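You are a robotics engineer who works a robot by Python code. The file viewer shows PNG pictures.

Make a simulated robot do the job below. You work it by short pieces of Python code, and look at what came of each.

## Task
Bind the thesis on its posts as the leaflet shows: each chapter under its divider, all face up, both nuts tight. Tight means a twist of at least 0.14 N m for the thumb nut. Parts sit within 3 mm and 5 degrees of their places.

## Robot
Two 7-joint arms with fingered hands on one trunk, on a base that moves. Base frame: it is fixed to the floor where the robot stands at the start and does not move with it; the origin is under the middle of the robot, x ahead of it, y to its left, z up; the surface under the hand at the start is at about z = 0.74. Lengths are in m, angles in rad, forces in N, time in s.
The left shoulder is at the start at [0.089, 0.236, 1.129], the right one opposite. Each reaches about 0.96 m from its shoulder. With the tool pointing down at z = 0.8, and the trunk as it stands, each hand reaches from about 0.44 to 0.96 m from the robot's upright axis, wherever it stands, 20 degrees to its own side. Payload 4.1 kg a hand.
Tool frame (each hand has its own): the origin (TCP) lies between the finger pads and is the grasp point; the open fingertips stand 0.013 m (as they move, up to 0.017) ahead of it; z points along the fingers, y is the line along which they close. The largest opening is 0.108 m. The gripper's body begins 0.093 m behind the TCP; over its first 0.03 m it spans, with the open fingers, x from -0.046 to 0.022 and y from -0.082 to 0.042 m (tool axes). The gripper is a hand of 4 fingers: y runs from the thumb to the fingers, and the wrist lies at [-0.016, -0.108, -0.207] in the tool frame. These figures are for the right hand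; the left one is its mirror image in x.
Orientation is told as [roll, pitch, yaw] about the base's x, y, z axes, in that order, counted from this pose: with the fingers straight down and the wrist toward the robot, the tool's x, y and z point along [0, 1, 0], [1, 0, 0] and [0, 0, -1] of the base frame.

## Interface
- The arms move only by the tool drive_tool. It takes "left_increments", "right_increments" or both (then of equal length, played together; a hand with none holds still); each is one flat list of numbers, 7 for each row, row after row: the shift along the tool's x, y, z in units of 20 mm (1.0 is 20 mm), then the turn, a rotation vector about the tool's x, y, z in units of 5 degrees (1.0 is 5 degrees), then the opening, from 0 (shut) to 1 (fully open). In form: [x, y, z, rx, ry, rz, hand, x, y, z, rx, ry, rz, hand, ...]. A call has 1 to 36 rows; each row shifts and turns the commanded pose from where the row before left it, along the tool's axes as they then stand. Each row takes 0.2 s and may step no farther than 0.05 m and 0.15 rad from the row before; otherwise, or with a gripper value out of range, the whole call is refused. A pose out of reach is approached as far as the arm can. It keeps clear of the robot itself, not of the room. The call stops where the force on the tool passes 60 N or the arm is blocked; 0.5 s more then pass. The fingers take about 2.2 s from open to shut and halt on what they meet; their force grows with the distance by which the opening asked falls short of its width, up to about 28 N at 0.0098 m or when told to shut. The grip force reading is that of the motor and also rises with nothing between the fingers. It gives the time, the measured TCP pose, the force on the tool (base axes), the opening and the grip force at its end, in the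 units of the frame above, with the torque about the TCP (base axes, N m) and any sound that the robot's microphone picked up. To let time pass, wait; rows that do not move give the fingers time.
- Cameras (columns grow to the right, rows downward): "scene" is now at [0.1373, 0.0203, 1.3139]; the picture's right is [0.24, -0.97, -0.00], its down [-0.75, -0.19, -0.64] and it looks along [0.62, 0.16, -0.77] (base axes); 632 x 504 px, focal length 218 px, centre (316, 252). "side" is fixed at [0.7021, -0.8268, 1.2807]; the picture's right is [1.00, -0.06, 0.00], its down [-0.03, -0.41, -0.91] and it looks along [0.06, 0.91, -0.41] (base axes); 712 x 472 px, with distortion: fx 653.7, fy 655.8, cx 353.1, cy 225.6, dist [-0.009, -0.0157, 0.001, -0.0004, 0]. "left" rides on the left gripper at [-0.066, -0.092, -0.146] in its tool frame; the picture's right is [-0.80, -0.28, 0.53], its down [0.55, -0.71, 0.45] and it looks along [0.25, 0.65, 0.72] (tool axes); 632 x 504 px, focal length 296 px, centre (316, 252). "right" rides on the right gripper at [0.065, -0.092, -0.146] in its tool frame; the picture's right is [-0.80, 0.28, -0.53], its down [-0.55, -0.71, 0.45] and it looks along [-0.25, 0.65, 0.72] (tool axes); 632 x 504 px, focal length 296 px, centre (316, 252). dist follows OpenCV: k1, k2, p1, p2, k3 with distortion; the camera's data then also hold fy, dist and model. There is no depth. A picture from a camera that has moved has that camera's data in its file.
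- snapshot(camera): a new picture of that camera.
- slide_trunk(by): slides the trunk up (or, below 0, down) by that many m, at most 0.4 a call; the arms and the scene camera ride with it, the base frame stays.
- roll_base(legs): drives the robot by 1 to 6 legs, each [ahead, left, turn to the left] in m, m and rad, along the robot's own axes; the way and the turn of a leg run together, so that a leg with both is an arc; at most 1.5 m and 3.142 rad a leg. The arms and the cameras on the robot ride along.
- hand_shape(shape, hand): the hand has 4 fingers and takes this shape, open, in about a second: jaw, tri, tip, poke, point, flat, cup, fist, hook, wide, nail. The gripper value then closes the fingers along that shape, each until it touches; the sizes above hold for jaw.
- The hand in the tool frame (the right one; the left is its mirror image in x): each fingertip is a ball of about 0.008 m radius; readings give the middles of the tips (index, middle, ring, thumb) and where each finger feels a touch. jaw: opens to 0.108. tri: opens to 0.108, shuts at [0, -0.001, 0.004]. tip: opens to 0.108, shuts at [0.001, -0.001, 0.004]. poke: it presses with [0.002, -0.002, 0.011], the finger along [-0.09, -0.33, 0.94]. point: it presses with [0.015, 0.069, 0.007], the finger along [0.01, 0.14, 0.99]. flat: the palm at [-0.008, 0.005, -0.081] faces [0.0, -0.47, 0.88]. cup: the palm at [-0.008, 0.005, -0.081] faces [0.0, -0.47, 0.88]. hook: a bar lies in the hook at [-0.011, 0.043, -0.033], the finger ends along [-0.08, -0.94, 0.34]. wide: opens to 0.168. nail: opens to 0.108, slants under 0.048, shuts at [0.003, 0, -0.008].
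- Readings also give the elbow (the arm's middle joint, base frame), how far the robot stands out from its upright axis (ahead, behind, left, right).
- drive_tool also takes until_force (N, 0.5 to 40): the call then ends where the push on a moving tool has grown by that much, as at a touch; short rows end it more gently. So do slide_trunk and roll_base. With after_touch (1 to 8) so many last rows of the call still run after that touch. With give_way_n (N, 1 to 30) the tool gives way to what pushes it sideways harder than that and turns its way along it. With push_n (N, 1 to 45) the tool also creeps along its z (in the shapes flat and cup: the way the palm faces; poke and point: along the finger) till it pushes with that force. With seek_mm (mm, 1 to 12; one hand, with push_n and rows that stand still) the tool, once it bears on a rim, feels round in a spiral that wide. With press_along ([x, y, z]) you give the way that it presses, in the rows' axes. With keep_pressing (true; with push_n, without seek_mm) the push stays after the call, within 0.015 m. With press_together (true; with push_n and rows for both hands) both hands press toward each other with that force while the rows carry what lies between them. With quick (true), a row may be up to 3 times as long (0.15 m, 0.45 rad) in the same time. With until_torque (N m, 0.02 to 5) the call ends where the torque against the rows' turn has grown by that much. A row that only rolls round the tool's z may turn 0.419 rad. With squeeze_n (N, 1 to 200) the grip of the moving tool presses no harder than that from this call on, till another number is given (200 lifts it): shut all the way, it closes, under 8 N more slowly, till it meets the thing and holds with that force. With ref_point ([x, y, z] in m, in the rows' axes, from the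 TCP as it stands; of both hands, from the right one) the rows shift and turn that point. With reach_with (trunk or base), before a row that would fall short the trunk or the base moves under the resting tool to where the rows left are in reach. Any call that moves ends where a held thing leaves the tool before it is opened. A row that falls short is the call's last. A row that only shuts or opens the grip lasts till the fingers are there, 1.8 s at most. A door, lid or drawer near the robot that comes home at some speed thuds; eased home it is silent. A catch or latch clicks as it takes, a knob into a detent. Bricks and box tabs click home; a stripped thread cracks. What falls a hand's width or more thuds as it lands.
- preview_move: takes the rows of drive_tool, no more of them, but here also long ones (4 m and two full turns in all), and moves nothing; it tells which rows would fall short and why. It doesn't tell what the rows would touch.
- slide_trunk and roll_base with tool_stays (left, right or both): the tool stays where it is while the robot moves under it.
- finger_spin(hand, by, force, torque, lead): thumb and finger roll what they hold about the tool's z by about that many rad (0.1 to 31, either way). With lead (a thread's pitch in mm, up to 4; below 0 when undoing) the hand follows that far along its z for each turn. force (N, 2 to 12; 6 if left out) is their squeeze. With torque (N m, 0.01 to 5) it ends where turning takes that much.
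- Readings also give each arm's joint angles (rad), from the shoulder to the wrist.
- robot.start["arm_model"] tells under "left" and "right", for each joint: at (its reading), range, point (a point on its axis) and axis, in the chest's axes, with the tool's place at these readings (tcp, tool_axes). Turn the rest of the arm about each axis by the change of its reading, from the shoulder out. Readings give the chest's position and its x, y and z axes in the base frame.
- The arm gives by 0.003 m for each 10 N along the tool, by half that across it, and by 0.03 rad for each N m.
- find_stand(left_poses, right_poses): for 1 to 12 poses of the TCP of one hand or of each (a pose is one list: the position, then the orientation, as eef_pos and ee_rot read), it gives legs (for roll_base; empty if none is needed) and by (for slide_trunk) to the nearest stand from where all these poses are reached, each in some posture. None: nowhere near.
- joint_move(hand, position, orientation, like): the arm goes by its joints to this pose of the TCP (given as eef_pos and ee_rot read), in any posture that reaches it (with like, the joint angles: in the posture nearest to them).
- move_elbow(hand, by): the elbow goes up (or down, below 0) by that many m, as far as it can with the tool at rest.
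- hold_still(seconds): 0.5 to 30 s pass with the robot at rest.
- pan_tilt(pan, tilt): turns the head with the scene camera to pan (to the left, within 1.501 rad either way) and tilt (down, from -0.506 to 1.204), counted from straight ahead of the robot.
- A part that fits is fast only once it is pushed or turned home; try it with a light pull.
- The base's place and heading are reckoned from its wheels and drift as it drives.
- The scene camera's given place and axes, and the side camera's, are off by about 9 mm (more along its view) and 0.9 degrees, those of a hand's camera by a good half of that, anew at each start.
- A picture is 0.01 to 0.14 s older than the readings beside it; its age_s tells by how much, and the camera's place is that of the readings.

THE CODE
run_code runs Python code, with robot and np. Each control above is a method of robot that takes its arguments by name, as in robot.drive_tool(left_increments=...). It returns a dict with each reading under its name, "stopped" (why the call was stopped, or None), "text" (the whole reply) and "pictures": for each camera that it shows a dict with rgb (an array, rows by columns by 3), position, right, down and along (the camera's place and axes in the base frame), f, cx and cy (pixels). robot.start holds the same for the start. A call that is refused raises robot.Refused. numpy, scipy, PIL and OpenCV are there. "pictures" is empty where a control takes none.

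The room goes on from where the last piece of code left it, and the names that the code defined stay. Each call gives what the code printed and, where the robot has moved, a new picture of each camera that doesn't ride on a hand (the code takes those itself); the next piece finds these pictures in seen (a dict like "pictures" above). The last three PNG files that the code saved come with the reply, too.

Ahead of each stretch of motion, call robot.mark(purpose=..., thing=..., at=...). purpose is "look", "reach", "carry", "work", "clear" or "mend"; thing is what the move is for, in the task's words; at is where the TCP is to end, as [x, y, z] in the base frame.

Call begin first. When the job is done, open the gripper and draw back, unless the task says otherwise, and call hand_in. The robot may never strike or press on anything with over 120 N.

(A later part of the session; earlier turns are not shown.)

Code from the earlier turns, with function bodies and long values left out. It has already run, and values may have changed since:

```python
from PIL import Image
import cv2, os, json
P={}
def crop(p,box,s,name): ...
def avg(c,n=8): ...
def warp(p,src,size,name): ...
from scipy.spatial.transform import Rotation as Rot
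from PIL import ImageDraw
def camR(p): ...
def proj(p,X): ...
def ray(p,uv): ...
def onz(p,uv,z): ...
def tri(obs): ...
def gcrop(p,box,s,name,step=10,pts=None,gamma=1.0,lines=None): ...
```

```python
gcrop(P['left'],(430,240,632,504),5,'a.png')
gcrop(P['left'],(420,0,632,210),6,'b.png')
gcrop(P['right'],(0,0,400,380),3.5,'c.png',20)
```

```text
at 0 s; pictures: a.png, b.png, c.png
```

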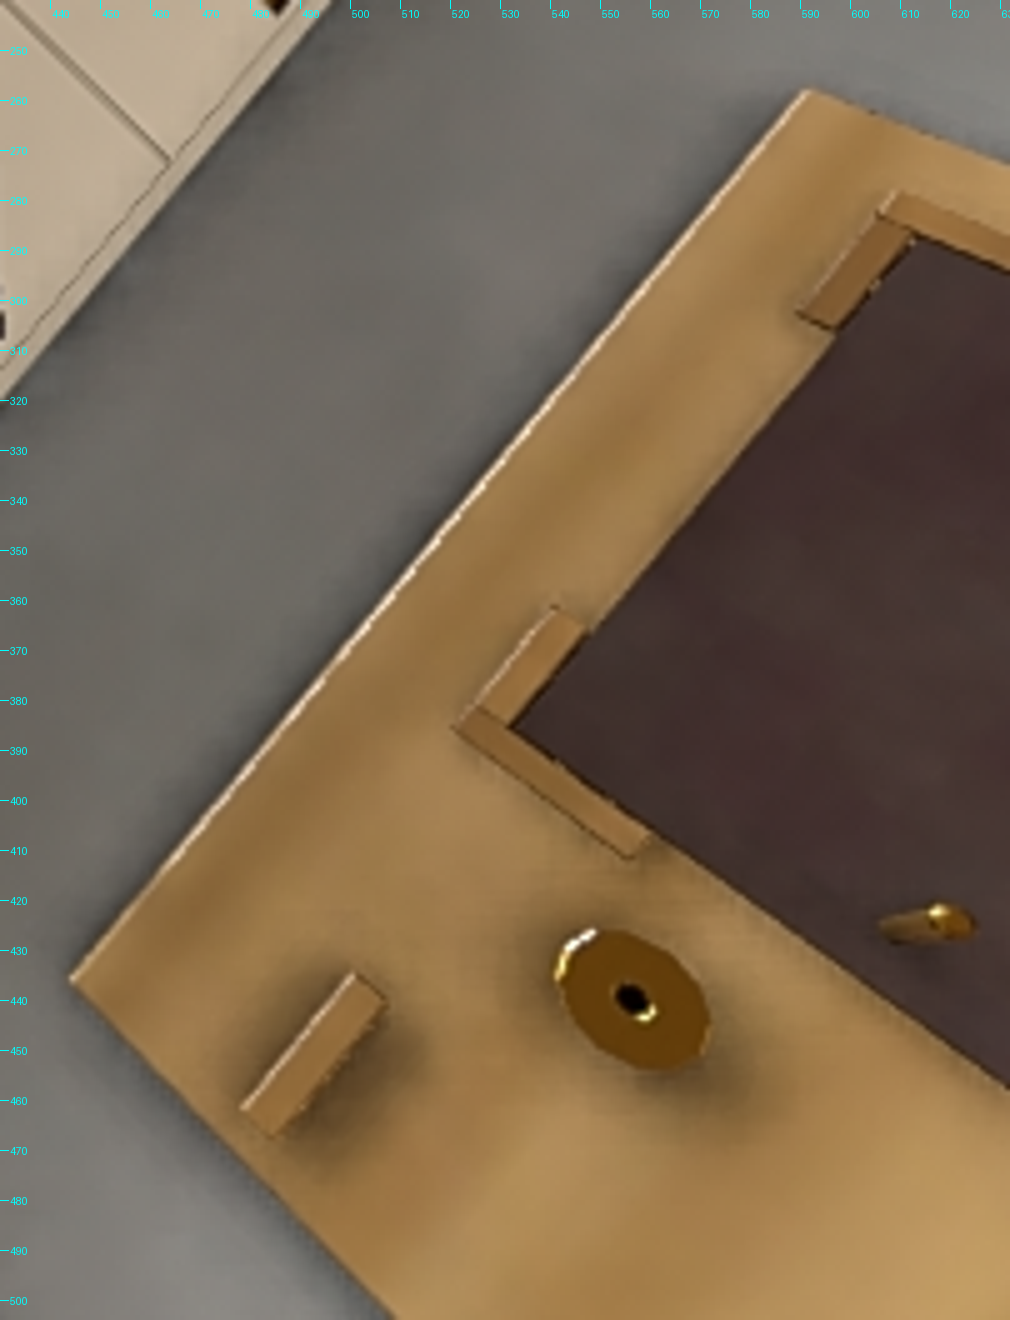

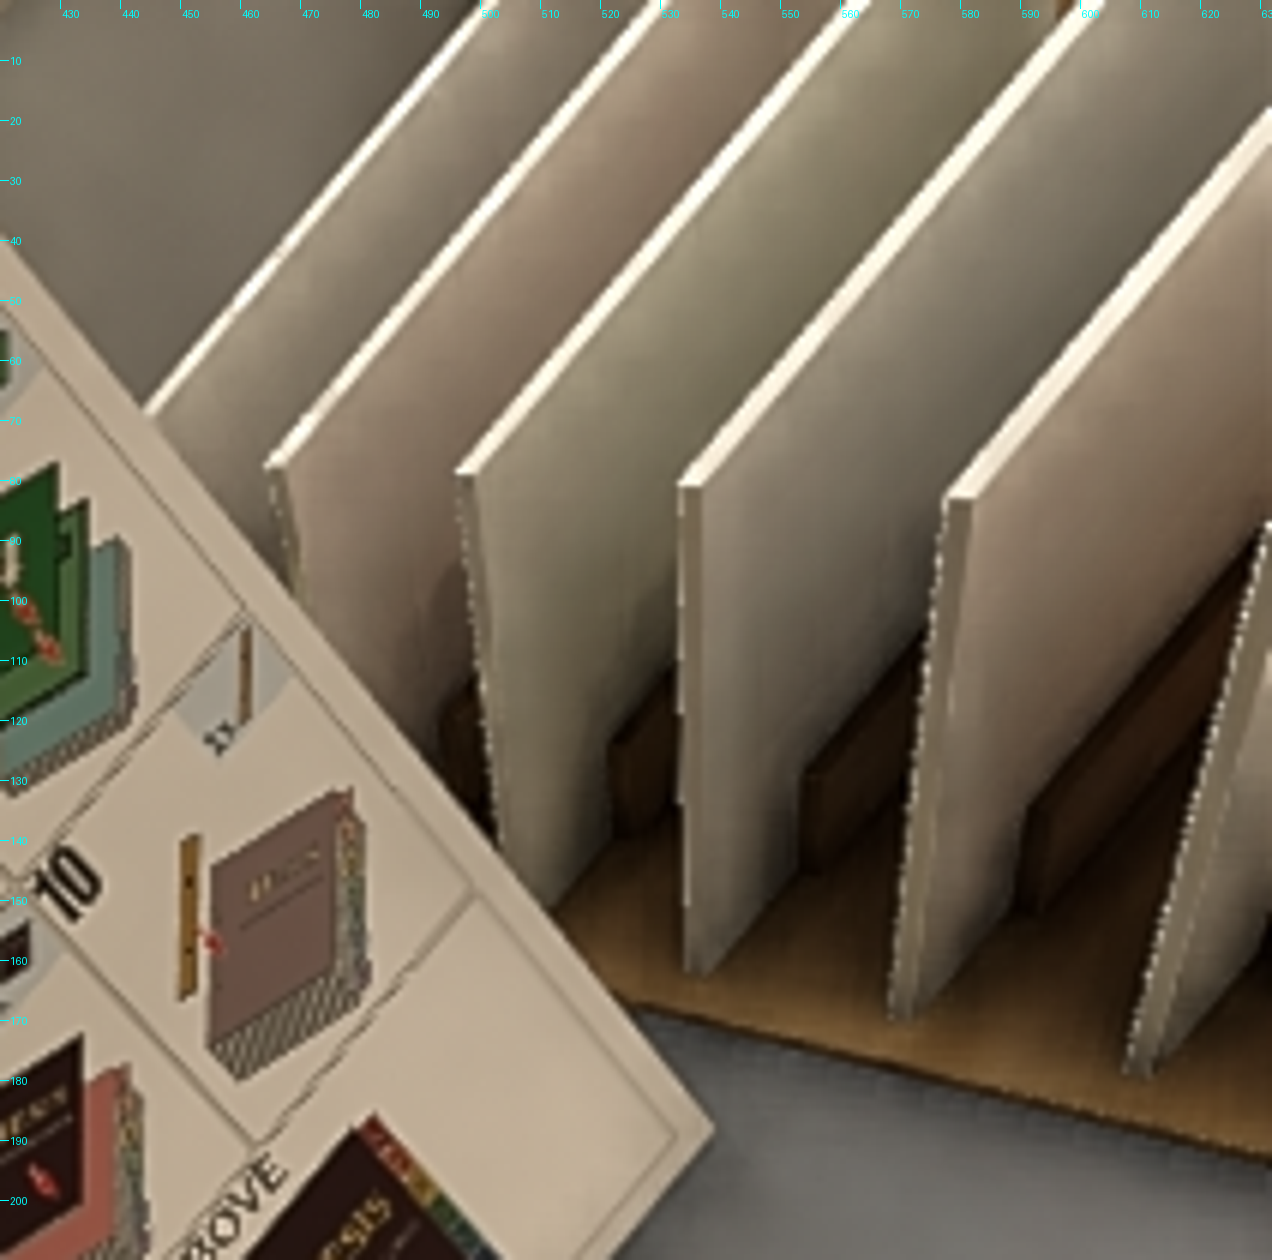

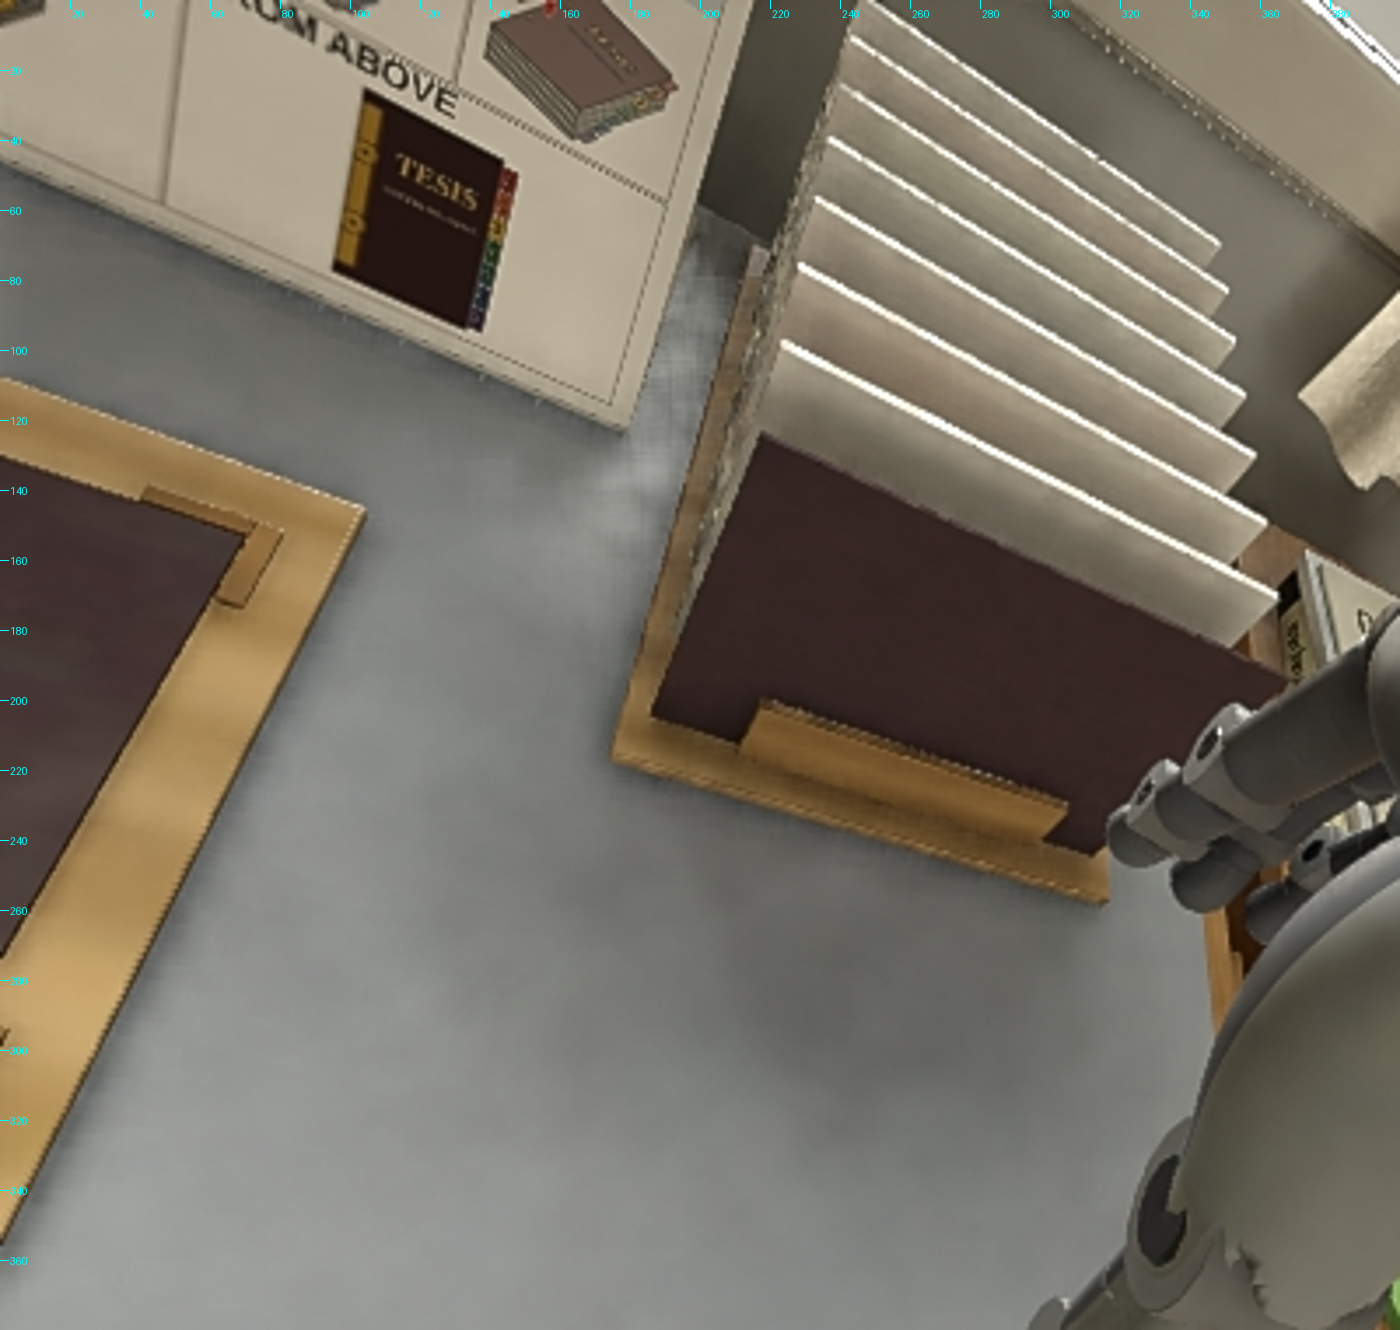

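```python
gcrop(P['scene'],(360,145,490,265),10,'a.png')
gcrop(P['scene'],(150,165,275,295),10,'b.png')
gcrop(P['left'],(130,360,430,504),5,'c.png')
```

```text
at 0 s; pictures: a.png, b.png, c.png
```

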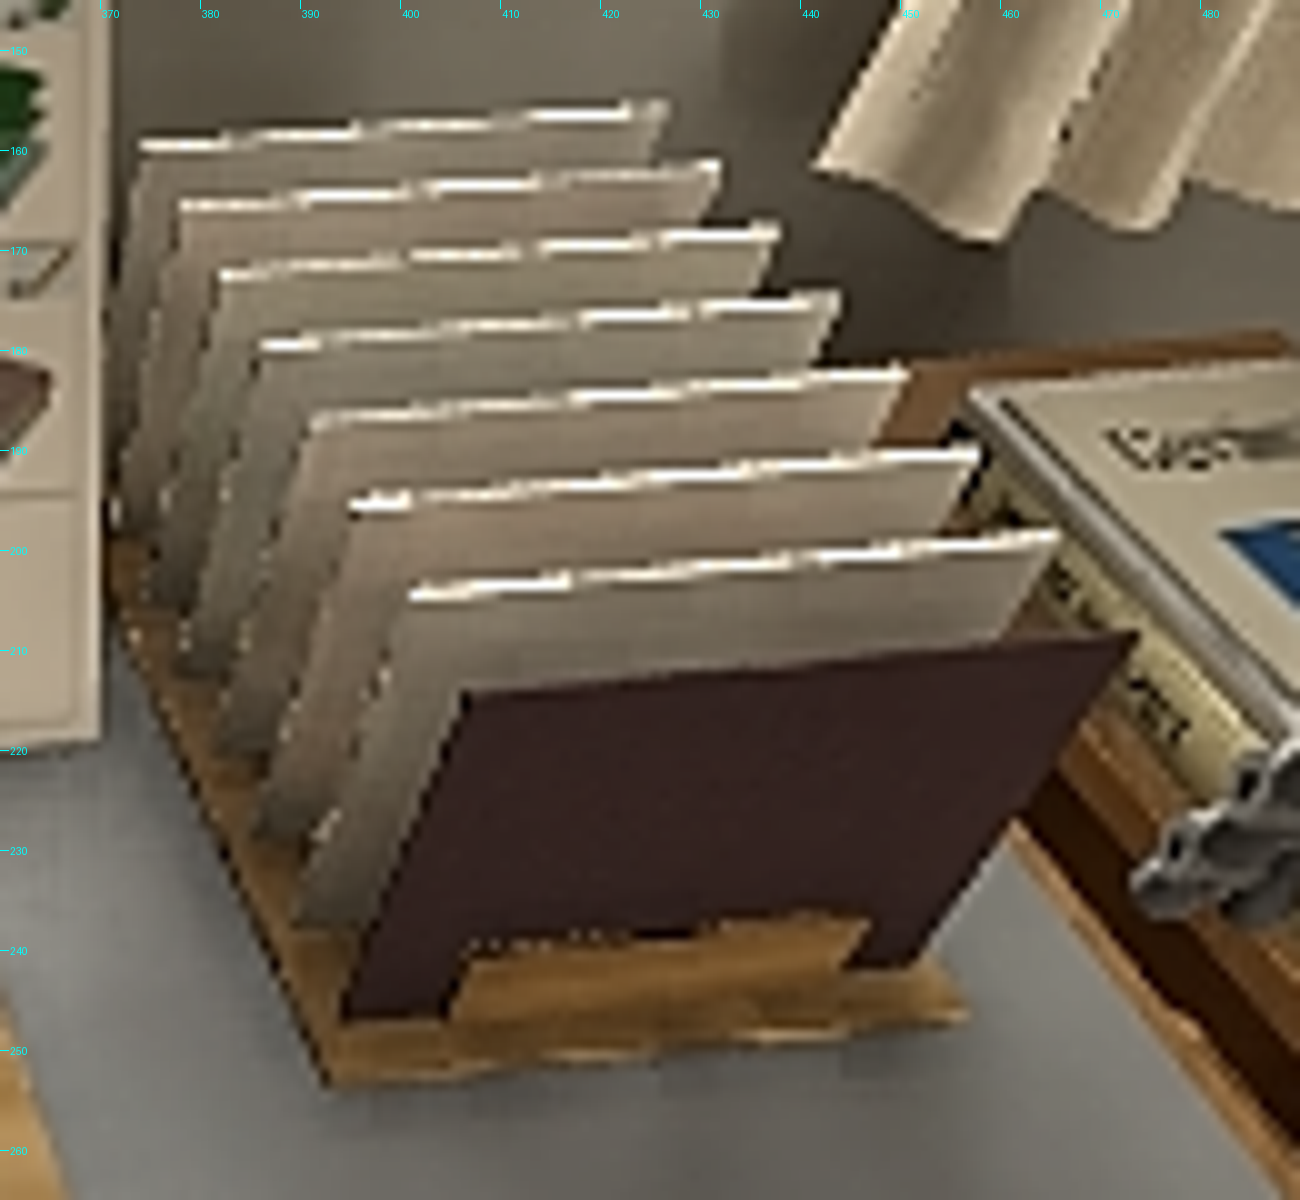

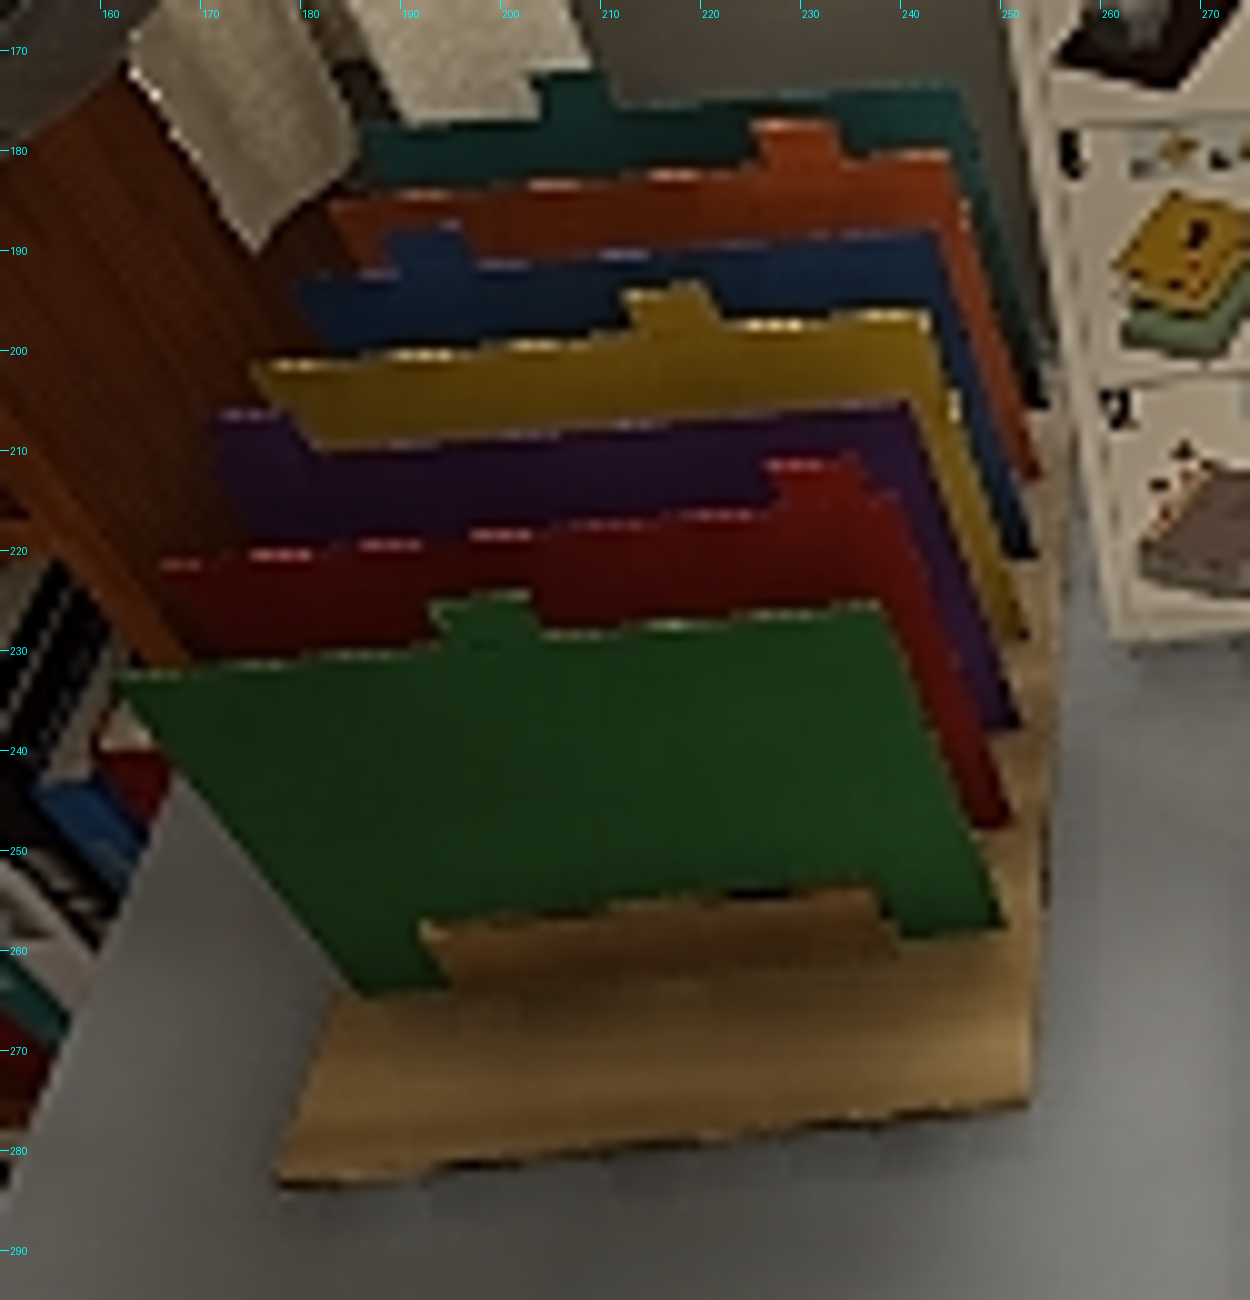

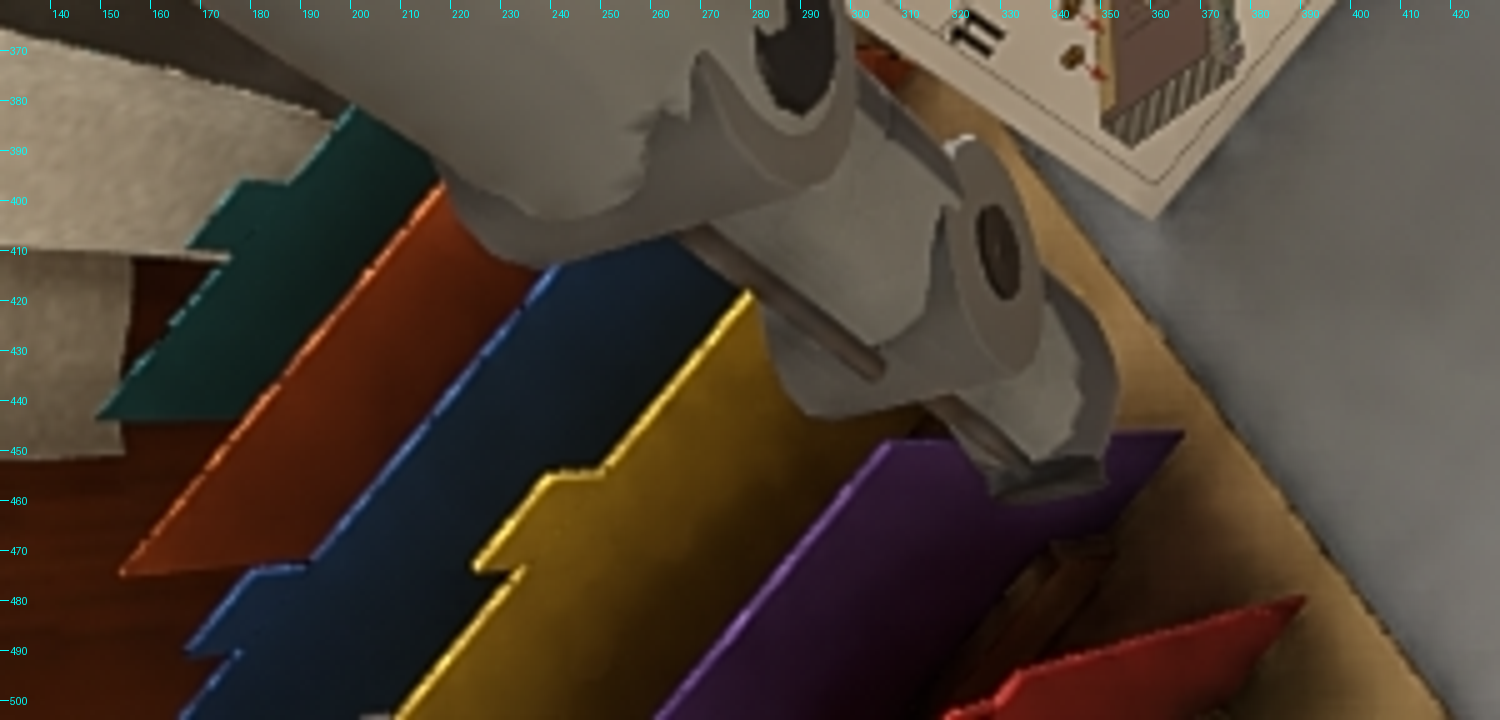

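```python
from scipy.optimize import least_squares
O={'side':{'bNL':(81.2,275.3),'bFL':(240.5,243.8),'bNR':(99.5,370.5),'kNL':(110.2,300.8),'kFL':(240.8,273.3),'kFR':(267.5,315.8),'kNR':(122.2,351.3),
'pFt':(200,250),'pFb':(203.3,284.5),'nF':(210,264.7),'nN':(129.7,279.5),'sNL':(90.3,299.7),'sFL':(102.5,295.3),'sFR':(116.7,357.5),'sNR':(103,362.8),'shL':(98,312.5),'shR':(104.7,340),
'c0L':(283.5,273.5),'c0R':(356,369.3),'c1L':(317.8,266),'c1R':(398,356.8),'c2L':(351.5,259),'c2R':(437.8,345),'c3L':(382.8,252.3),'c3R':(475,334),'c4L':(413.8,245.5),'c4R':(510.8,324),'c5L':(443.3,239),'c5R':(544.3,314.5),'c6L':(471.3,233),'c6R':(576.5,305),'c7L':(498.3,227),'c7R':(607,296),
'rNL':(268.8,373.8),'lBL':(282.9,222.6),'lTL':(350.7,86),'lTR':(480.3,147.5),
'gL':(180.7,127.1),'gR':(204.1,155),'gB':(211.9,227.9),'rL':(202.7,125),'rB':(234.7,224.3),'pR':(252.1,149.7),'pB':(257.1,220.3),'yL':(244.6,120.4),'yR':(275.4,146.9),'yB':(278.7,216),'blL':(264.3,117.1),'blR':(297.6,143.3),'oL':(283.7,115.1),'oR':(319.6,141.1),'tL':(302.9,113.1),'dNL':(155,197.1),'dNR':(176.7,238.3)},
'scene':{'bFL':(276.8,247.5),'bFR':(357.7,239.2),'bNR':(383,312.7),'bNL':(278.2,325.9),'kFL':(311,251.5),'kFR':(353.8,247),'kNR':(371.2,302.4),'kNL':(319.3,308.9),'pFt':(316.5,253.6),'pFb':(316.8,266.6),'nF':(302.5,260.2),'nN':(305,296.6),
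'sFL':(313.2,312.3),'sFR':(376.8,304.1),'sNR':(378.6,310.9),'sNL':(314.3,319.7),'shL':(331.6,313.5),'shR':(360.1,309.8),
'c0L':(406.2,214.2),'c0R':(474,208.2),'c0BL':(394,247.2),'c0BR':(451.5,241.5),'c1L':(400.9,204.6),'c1R':(466,198.6),'c2L':(395,195.5),'c2R':(458,190.3),'c3L':(390.8,187.1),'c3R':(450.8,182.2),'c4L':(385.9,179.6),'c4R':(444,174.7),'c5L':(381.9,172.4),'c5R':(438,168.1),'c6L':(377.9,165.6),'c6R':(432.1,161.6),'c7L':(373.9,159.6),'c7R':(426.8,155.7),
'rNL':(392.8,253),'rNR':(456.8,246.2),'lBR':(370,218.8),'lBL':(261.1,229.1),'lTR':(371,131.8),'lTL':(246.5,140.5),
'gL':(160.8,232.7),'gR':(238,225.3),'gB':(250.7,257.8),'rL':(165.8,221.6),'rB':(251.2,247.6),'pR':(240.8,205.2),'pB':(252.2,237.8),'yL':(174.7,201.7),'yR':(242.8,196.4),'yB':(253,229),'blL':(179.2,193.2),'blR':(243.8,188.2),'oL':(182.5,185),'oR':(244.8,180.4),'tL':(185.8,177.4),'dNL':(177.4,283),'dNR':(252.9,274.8)},
'left':{'bFL':(443.6,435.6),'bFR':(591.4,257.8),'kFL':(532,385.4),'kFR':(613.4,287.6),'pFt':(621,424.2),'pFb':(608.6,425.6),'nF':(557.2,440.4),'lBL':(360.6,404),'lBR':(539,188.3),'lTR':(407.5,23.5),'c6L':(465.7,77.5),'c5L':(497.7,78.8),'c4L':(535.2,80.8),'c3L':(580,82.8),'tL':(149.4,443.6),'oL':(153.8,474.8),'yR':(280,418.2),'pR':(307,448.2),'pB':(367.4,446.2),'rB':(391.2,479.2)},
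'right':{'bFR':(104.6,145.7),'kFR':(70.3,153.7),'lBR':(178.6,123.4),'c0L':(217.7,123.4),'c0BL':(186,204),'c0BR':(312,244.6),'rNL':(174.9,214.9),'rNR':(316.6,256.6),'c1L':(223.1,98),'c2L':(228,76),'c3L':(232.9,56.6),'c4L':(236.9,39.7),'c5L':(240.3,24.3),'c6L':(242.9,10.6),'c1R':(365.1,170.3),'c2R':(362.3,149.1),'c3R':(358.9,130),'c4R':(355.7,112.9),'c5R':(353.1,97.4),'c6R':(350.9,82.9),'c7R':(348.6,69.4)}}
def corr(p,d):
    q=dict(p); R=camR(p); q['position']=p['position']+R@d[:3]; R2=R@Rot.from_rotvec(d[3:6]).as_matrix()
    q['right'],q['down'],q['along']=R2.T; return q
cams=list(O); names=sorted({n for c in O for n in O[c]})
X0=np.array([tri([(P[c],O[c][n]) for c in O if n in O[c]])[0] for n in names])
sig={'side':(.006,.01),'scene':(.006,.01),'left':(.003,.005),'right':(.003,.005)}
def res(v):
    X=v[24:].reshape(-1,3); r=[]
    for i,c in enumerate(cams):
        d=v[6*i:6*i+6]; q=corr(P[c],d); ids=[names.index(n) for n in O[c]]
        r.append(((proj(q,X[ids])-np.array(list(O[c].values())))/0.4).ravel())
        r.append(d[:3]/sig[c][0]); r.append(d[3:]/sig[c][1])
    return np.concatenate(r)
s=least_squares(res,np.r_[np.zeros(24),X0.ravel()],loss='soft_l1')
print(np.std(s.fun)); D={c:s.x[6*i:6*i+6] for i,c in enumerate(cams)}; print(D)
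W=dict(zip(names,s.x[24:].reshape(-1,3)))
for n in names: print(n,W[n])
Q={c:corr(P[c],D[c]) for c in cams}
for z in [0.75,0.755]: print(onz(Q['scene'],(320.3,288.2),z))
print(onz(Q['scene'],(320.5,276.5),W['pFt'][2]))
```

```text
0.7222395622902507
{'side': array([ 0.0032, -0.0006, -0.0003, -0.0099, -0.0003,  0.002 ]), 'scene': array([ 0.0083,  0.0022, -0.0111, -0.0064, -0.0079,  0.0055]), 'left': array([ 0.0022, -0.0001,  0.0063, -0.0019, -0.0035,  0.0017]), 'right': array([-0.0012, -0.0016, -0.0066,  0.0019,  0.0099,  0.0016])}
bFL [0.5681 0.2672 0.7491]
bFR [ 0.6724 -0.      0.7488]
bNL [0.3108 0.1654 0.7491]
bNR [ 0.4159 -0.1017  0.7493]
blL [0.6008 0.5949 0.8974]
blR [0.6765 0.4017 0.8963]
c0BL [ 0.6609 -0.1235  0.7542]
c0BR [ 0.7309 -0.3139  0.7574]
c0L [ 0.6657 -0.1219  0.8965]
c0R [ 0.7407 -0.3166  0.8962]
c1L [ 0.7077 -0.1054  0.8964]
c1R [ 0.7832 -0.3004  0.8967]
c2L [ 0.7509 -0.0884  0.8957]
c2R [ 0.8257 -0.2842  0.8972]
c3L [ 0.793  -0.0727  0.8963]
c3R [ 0.8678 -0.2674  0.8971]
c4L [ 0.8357 -0.0562  0.8959]
c4R [ 0.9105 -0.2506  0.8965]
c5L [ 0.8784 -0.0396  0.896 ]
c5R [ 0.9525 -0.2343  0.8962]
c6L [ 0.9209 -0.0226  0.8957]
c6R [ 0.9949 -0.2177  0.8964]
c7L [ 0.964  -0.0041  0.8949]
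c7R [ 1.0373 -0.2009  0.8964]
dNL [0.3615 0.5126 0.7485]
dNR [0.4455 0.3004 0.7484]
gB [0.5064 0.336  0.7511]
gL [0.43   0.5284 0.898 ]
gR [0.5059 0.335  0.899 ]
kFL [0.5782 0.1478 0.7519]
kFR [0.6312 0.0111 0.7525]
kNL [0.3841 0.0713 0.7528]
kNR [ 0.4373 -0.0667  0.7539]
lBL [0.6423 0.3574 0.7483]
lBR [ 0.7949 -0.0301  0.7458]
lTL [0.7813 0.4116 1.0043]
lTR [0.9365 0.0241 1.0034]
nF [0.5264 0.1613 0.7633]
nN [0.4046 0.1177 0.7639]
oL [0.6433 0.6134 0.8967]
oR [0.7198 0.4193 0.8947]
pB [0.591  0.3688 0.75  ]
pFb [0.5223 0.1128 0.7527]
pFt [0.5224 0.1132 0.8153]
pR [0.5927 0.3702 0.8959]
rB [0.5485 0.3528 0.7497]
rL [0.473  0.547  0.8962]
rNL [ 0.6397 -0.1217  0.7481]
rNR [ 0.7187 -0.3313  0.7524]
sFL [0.369  0.0847 0.7553]
sFR [ 0.4343 -0.0824  0.7553]
sNL [0.3517 0.0774 0.7523]
sNR [ 0.4173 -0.089   0.7522]
shL [0.3765 0.0345 0.7552]
shR [ 0.4065 -0.0392  0.755 ]
tL [0.6859 0.6294 0.896 ]
yB [0.6333 0.3858 0.7504]
yL [0.5588 0.5818 0.8951]
yR [0.6332 0.3992 0.8915]
[0.4491 0.0838 0.75  ]
[0.4463 0.0831 0.755 ]
[0.4483 0.0833 0.8153]
at 0 s; pictures: none, as the robot has not moved
```

```python
ang=np.mean([np.arctan2(*(W[b]-W[a])[1::-1]) for a,b in [('bNL','bFL'),('bNR','bFR'),('kNL','kFL'),('kNR','kFR')]]); print(np.degrees(ang))
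RD=Rot.from_euler('z',ang).as_matrix(); OD=np.r_[(W['pFb'][:2]+np.array([0.4478,0.0835]))/2,0]
toD=lambda X:(np.array(X)-OD)@RD
toB=lambda X:np.array(X)@RD.T+OD
for n in names: print(n,toD(W[n]),end=' | ')
print('\nrobot',toD([0,0,0]))
gcrop(P['scene'],(0,0,632,504),2.4,'a.png',20,gamma=.7)
gcrop(P['side'],(0,0,712,472),2.1,'b.png',20,gamma=.8)
gcrop(P['left'],(0,0,632,504),2.2,'c.png',20,gamma=.8)
```

```text
21.646643305713216
bFL [0.1395 0.1265 0.7491] | bFR [ 0.1379 -0.1603  0.7488] | bNL [-0.1372  0.1268  0.7491] | bNR [-0.138  -0.1602  0.7493] | blL [0.2908 0.419  0.8974] | blR [0.2899 0.2115 0.8963] | c0BL [ 0.0817 -0.2709  0.7542] | c0BR [ 0.0766 -0.4736  0.7574] | c0L [ 0.0868 -0.2712  0.8965] | c0R [ 0.0847 -0.4798  0.8962] | c1L [ 0.1319 -0.2713  0.8964] | c1R [ 0.1301 -0.4804  0.8967] | c2L [ 0.1783 -0.2715  0.8957] | c2R [ 0.1756 -0.481   0.8972] | c3L [ 0.2232 -0.2724  0.8963] | c3R [ 0.2209 -0.4809  0.8971] | c4L [ 0.269  -0.2728  0.8959] | c4R [ 0.2668 -0.481   0.8965] | c5L [ 0.3148 -0.2731  0.896 ] | c5R [ 0.3118 -0.4814  0.8962] | c6L [ 0.3606 -0.273   0.8957] | c6R [ 0.3574 -0.4816  0.8964] | c7L [ 0.4075 -0.2717  0.8949] | c7R [ 0.403  -0.4816  0.8964] | dNL [0.0381 0.4308 0.7485] | dNR [0.0378 0.2026 0.7484] | gB [0.1076 0.2132 0.7511] | gL [0.1076 0.4203 0.898 ] | gR [0.1067 0.2125 0.899 ] | kFL [0.1049 0.0118 0.7519] | kFR [ 0.1037 -0.1348  0.7525] | kNL [-0.1038  0.0123  0.7528] | kNR [-0.1052 -0.1355  0.7539] | lBL [0.2418 0.183  0.7483] | lBR [ 0.2407 -0.2335  0.7458] | lTL [0.391  0.1821 1.0043] | lTR [ 0.3923 -0.2353  1.0034] | nF [0.0617 0.0435 0.7633] | nN [-0.0676  0.0479  0.7639] | oL [0.3371 0.4205 0.8967] | oR [0.3367 0.212  0.8947] | pB [0.1983 0.2125 0.75  ] | pFb [ 0.04   -0.0001  0.7527] | pFt [0.0403 0.0003 0.8153] | pR [0.2004 0.2132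 0.8959] | rB [0.153  0.2133 0.7497] | rL [0.1544 0.4217 0.8962] | rNL [ 0.0627 -0.2614  0.7481] | rNR [ 0.0587 -0.4853  0.7524] | sFL [-0.1128  0.0304  0.7553] | sFR [-0.1138 -0.1491  0.7553] | sNL [-0.1316  0.0299  0.7523] | sNR [-0.132  -0.1489  0.7522] | shL [-0.1243 -0.0191  0.7552] | shR [-0.1237 -0.0986  0.755 ] | tL [0.3827 0.4197 0.896 ] | yB [0.2439 0.2127 0.7504] | yL [0.247  0.4223 0.8951] | yR [0.2487 0.2252 0.8915] | 
robot [-0.487   0.0877  0.    ]
at 0 s; pictures: a.png, b.png, c.png
```

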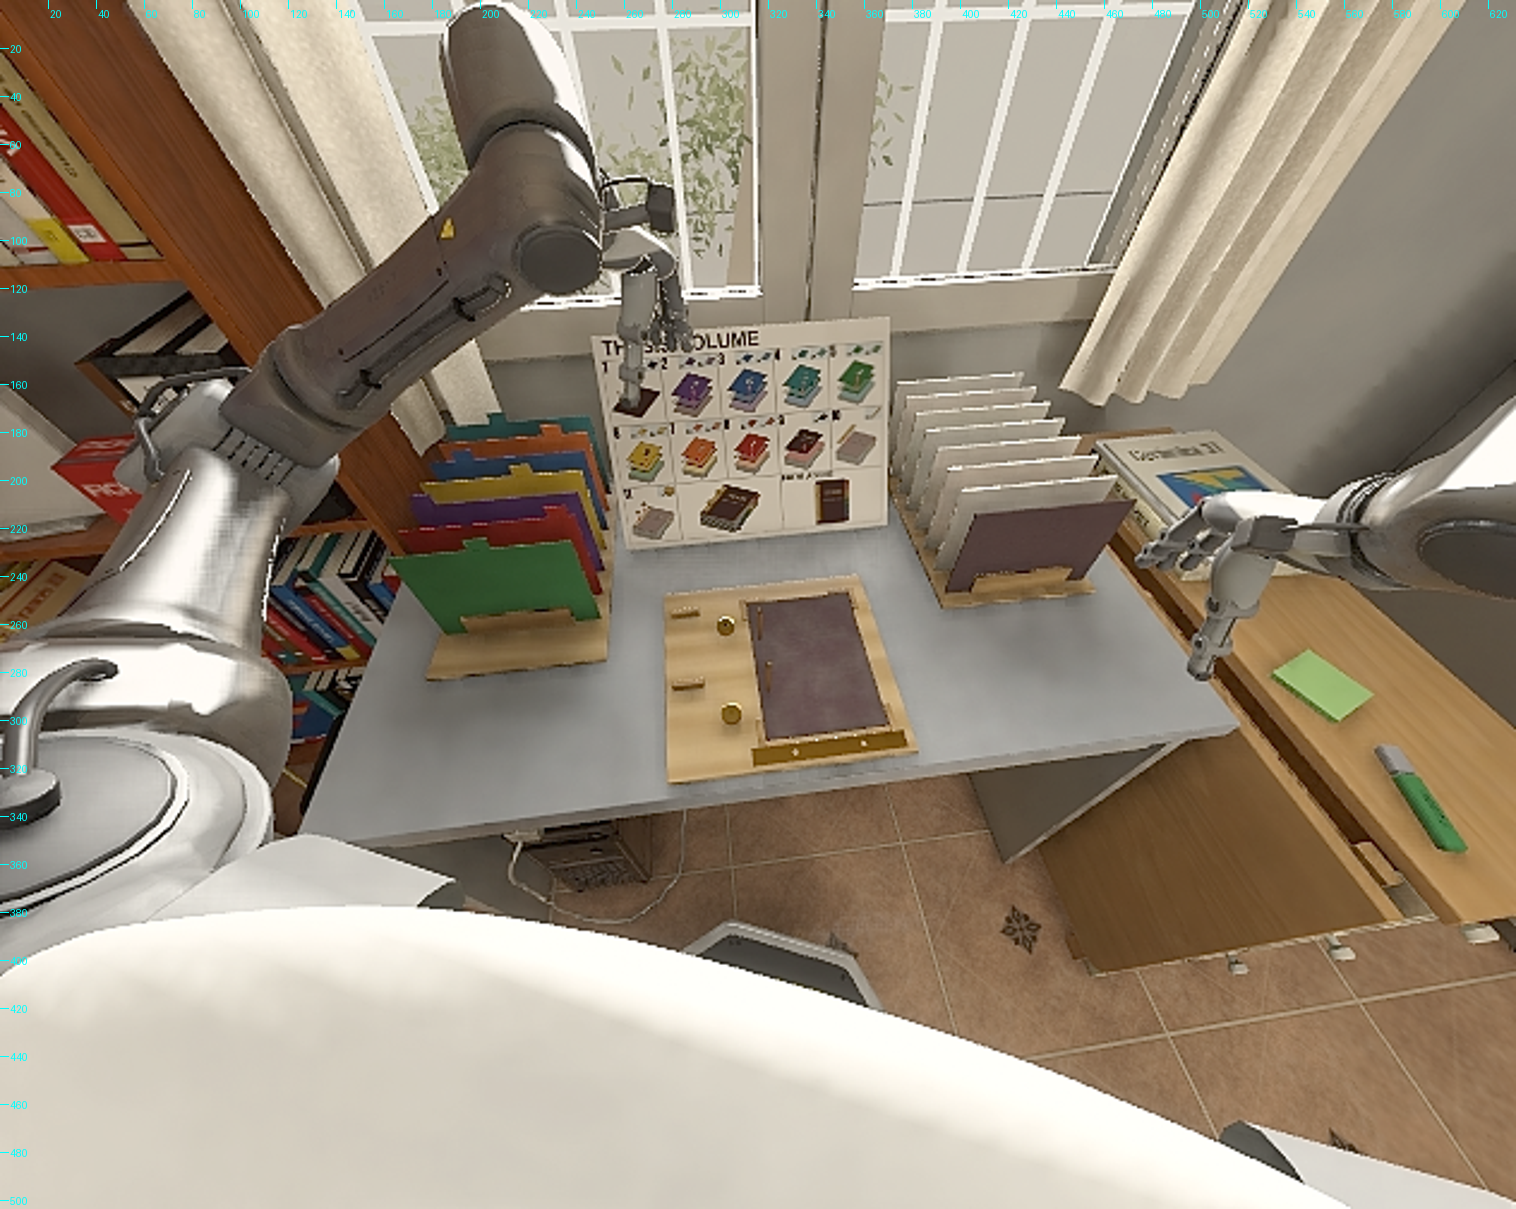

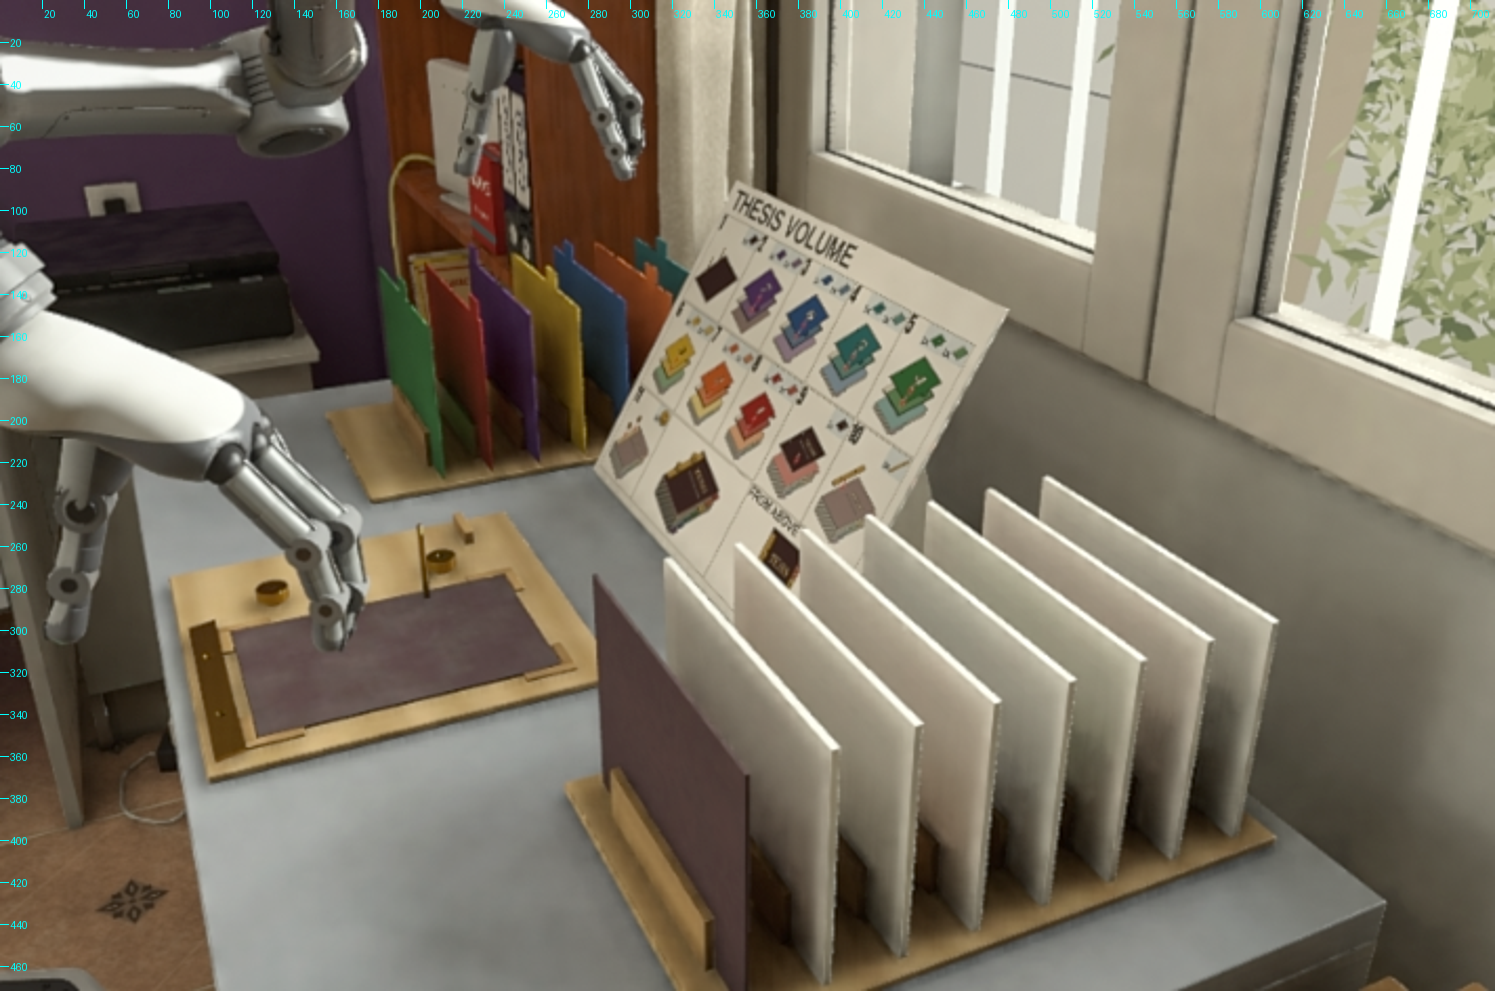

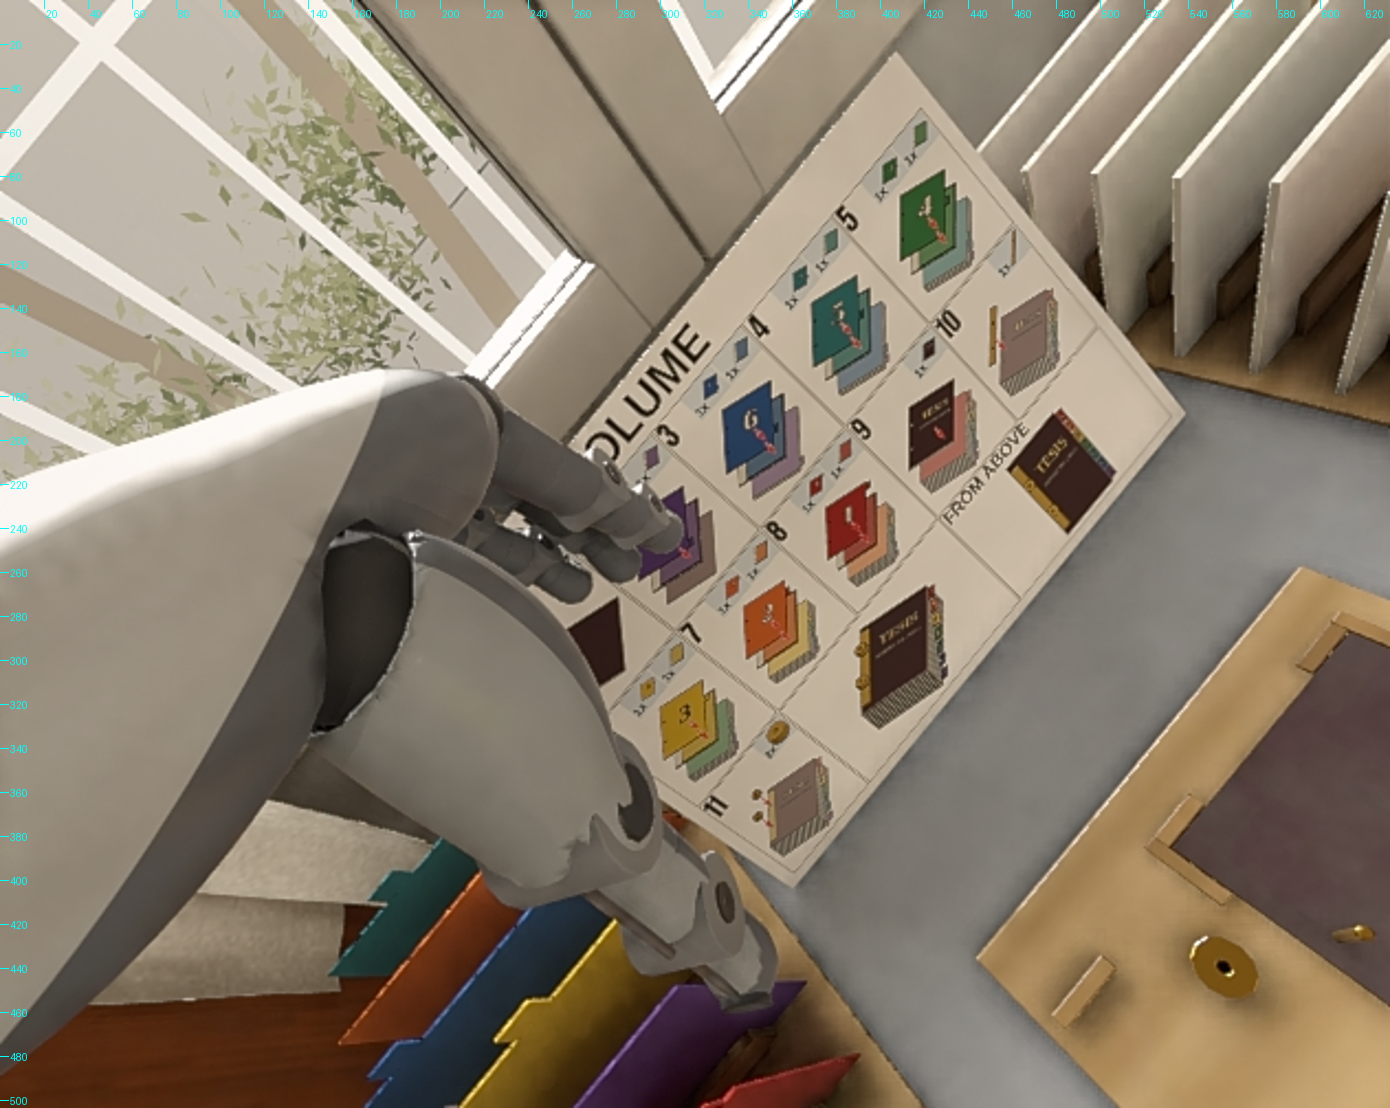

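```python
S,Sd,L,Rr=Q['scene'],Q['side'],Q['left'],Q['right']
def T(*obs):
    X,e=tri(obs); return toD(X),e
print('win R corner',T((S,(356,121)),(Sd,(596,151)),(L,(327,52))))
print('win L corner',T((S,(317,123)),(Sd,(521,124)),(L,(270,120))))
print('mullion bottom',T((S,(337,142)) ,(Sd,(546,182)),(L,(322,118))))
print('curtain R',T((S,(442,161.5)),(Rr,(371,113))))
print('curtain L',T((S,(175.5,190)),(L,(154,451))))
for n,uv in [('desk NR',(516,303)),('desk NL',(124,350)),('desk front mid',(330,326)),('desk left',(167,244))]: print(n,toD(onz(S,uv,0.742)))
print('desk FR',toD(onz(Sd,(660,430),0.742)), 'front',toD(onz(Sd,(103,470),0.742)),toD(onz(Sd,(63,225),0.742)))
for n,uv in [('panel R foot',(418,360)),('cabinet foot',(453,405)),('cabinet foot2',(436,352)),('pc',(237,372)),('pc2',(271,368)),('cable',(260,384)),('cable2',(284,358)),('panel L foot',(228,390))]: print(n,toD(onz(S,uv,0.0)))
print('panel L foot side',toD(onz(Sd,(37,395),0)))
for z in (0.1,0.2,0.3,0.4): print('base',z,onz(S,(305,384),z),onz(S,(355,399),z),onz(S,(368,421),z))
for z in (0.6,0.7,0.75):print('cab top',z,toD(onz(S,(585,383),z)),toD(onz(S,(517,303),z)),toD(onz(S,(598,387),z)))
print('shelf',T((S,(151,217)),(Sd,(257,134))))
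AM=robot.start['arm_model']
def fk(side,q,full=False):
    m=AM[side]; R=np.eye(3); t=np.zeros(3); pts=[]; axs=[]
    for i in range(7):
        p=np.array(m['point'][i]); a=np.array(m['axis'][i]); a=a/np.linalg.norm(a)
        pts.append(R@p+t); axs.append(R@a)
        Ri=Rot.from_rotvec(a*(q[i]-m['at'][i])).as_matrix()
        t=R@(p-Ri@p)+t; R=R@Ri
    pos=R@np.array(m['tcp'])+t; Rt=R@np.array(m['tool_axes']).T
    return (pos,Rt,np.array(pts),np.array(axs)) if full else (pos,Rt)
for sd in ('left','right'):
    pos,Rt,pts,axs=fk(sd,AM[sd]['at'],True); print(sd,(pts-pos)@Rt, axs@Rt, np.linalg.norm(np.diff(pts,axis=0),axis=1))
```

```text
win R corner (array([ 0.6029, -0.2411,  0.9659]), [array([ 0.1, -0.9]), array([-1.2,  2.7]), array([-0.7, -0.4])])
win L corner (array([ 0.5922, -0.0769,  0.9701]), [array([ 0.2, -0.5]), array([-0.4,  0.9]), array([-0.4,  0.4])])
mullion bottom (array([ 0.5883, -0.1603,  0.893 ]), [array([-0.5, -0.9]), array([-0.,  1.]), array([1.3, 0.1])])
curtain R (array([ 0.5069, -0.6402,  0.8042]), [array([-0.2,  0.2]), array([ 0.4, -0.1])])
curtain L (array([0.4481, 0.5155, 0.8099]), [array([-0.1, -0.1]), array([ 0.2, -0.1])])
desk NR [-0.1575 -0.5469  0.742 ]
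desk NL [-0.1429  0.5173  0.742 ]
desk front mid [-0.152  -0.0102  0.742 ]
desk left [0.218  0.5168 0.742 ]
desk FR [ 0.4467 -0.5553  0.742 ] front [-0.1542 -0.3371  0.742 ] [-0.1526  0.3762  0.742 ]
panel R foot [-0.1365 -0.5372  0.    ]
cabinet foot [-0.3543 -0.6218  0.    ]
cabinet foot2 [-0.1103 -0.6555  0.    ]
pc [-0.0645  0.4564  0.    ]
pc2 [-0.0691  0.2733  0.    ]
cable [-0.1378  0.3307  0.    ]
cable2 [-0.0278  0.2008  0.    ]
panel L foot [-0.1432  0.4946  0.    ]
panel L foot side [-0.3249  0.8945  0.    ]
base 0.1 [0.2804 0.1166 0.1   ] [ 0.2792 -0.1263  0.1   ] [ 0.2125 -0.1929  0.1   ]
base 0.2 [0.2682 0.1078 0.2   ] [ 0.2671 -0.1151  0.2   ] [ 0.2058 -0.1763  0.2   ]
base 0.3 [0.2559 0.0991 0.3   ] [ 0.2549 -0.1039  0.3   ] [ 0.1991 -0.1597  0.3   ]
base 0.4 [0.2437 0.0904 0.4   ] [ 0.2428 -0.0928  0.4   ] [ 0.1925 -0.143   0.4   ]
cab top 0.6 [-0.3581 -0.7129  0.6   ] [-0.1078 -0.6965  0.6   ] [-0.3715 -0.74    0.6   ]
cab top 0.7 [-0.3586 -0.6073  0.7   ] [-0.1431 -0.5931  0.7   ] [-0.3701 -0.6305  0.7   ]
cab top 0.75 [-0.3589 -0.5544  0.75  ] [-0.1607 -0.5414  0.75  ] [-0.3694 -0.5758  0.75  ]
shelf (array([0.3113, 0.5686, 0.8072]), [array([-1. , -2.8]), array([-1.9,  3.6])])
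left [[-0.0776 -0.5487 -0.06  ]
 [-0.0071 -0.5301 -0.0701]
 [ 0.0776 -0.4553 -0.0495]
 [ 0.2586 -0.258  -0.0156]
 [ 0.1777 -0.2045 -0.0681]
 [ 0.0162 -0.1083 -0.207 ]
 [ 0.0162 -0.0752 -0.1631]] [[-0.9553 -0.0009  0.2955]
 [-0.2541  0.5128 -0.8201]
 [-0.7376 -0.6512 -0.1787]
 [-0.4169  0.231   0.8791]
 [ 0.8565 -0.224   0.465 ]
 [-0.4722 -0.7041  0.5305]
 [ 0.     -0.6018 -0.7987]] [0.0736 0.1148 0.2699 0.1103 0.2337 0.055 ]
right [[ 0.1028 -0.4194 -0.155 ]
 [ 0.0312 -0.4036 -0.1614]
 [-0.0758 -0.3628 -0.154 ]
 [-0.3156 -0.2391 -0.1462]
 [-0.2414 -0.1647 -0.1795]
 [-0.0162 -0.1082 -0.207 ]
 [-0.0162 -0.0751 -0.1631]] [[-0.9554  0.0001 -0.2953]
 [-0.2144 -0.688   0.6934]
 [-0.9323  0.3559  0.0647]
 [-0.1656 -0.2608 -0.9511]
 [ 0.8513  0.4491 -0.2714]
 [ 0.5227 -0.6809  0.513 ]
 [ 0.0001  0.6018  0.7987]] [0.0736 0.1148 0.2699 0.1103 0.2337 0.055 ]
at 0 s; pictures: none, as the robot has not moved
```

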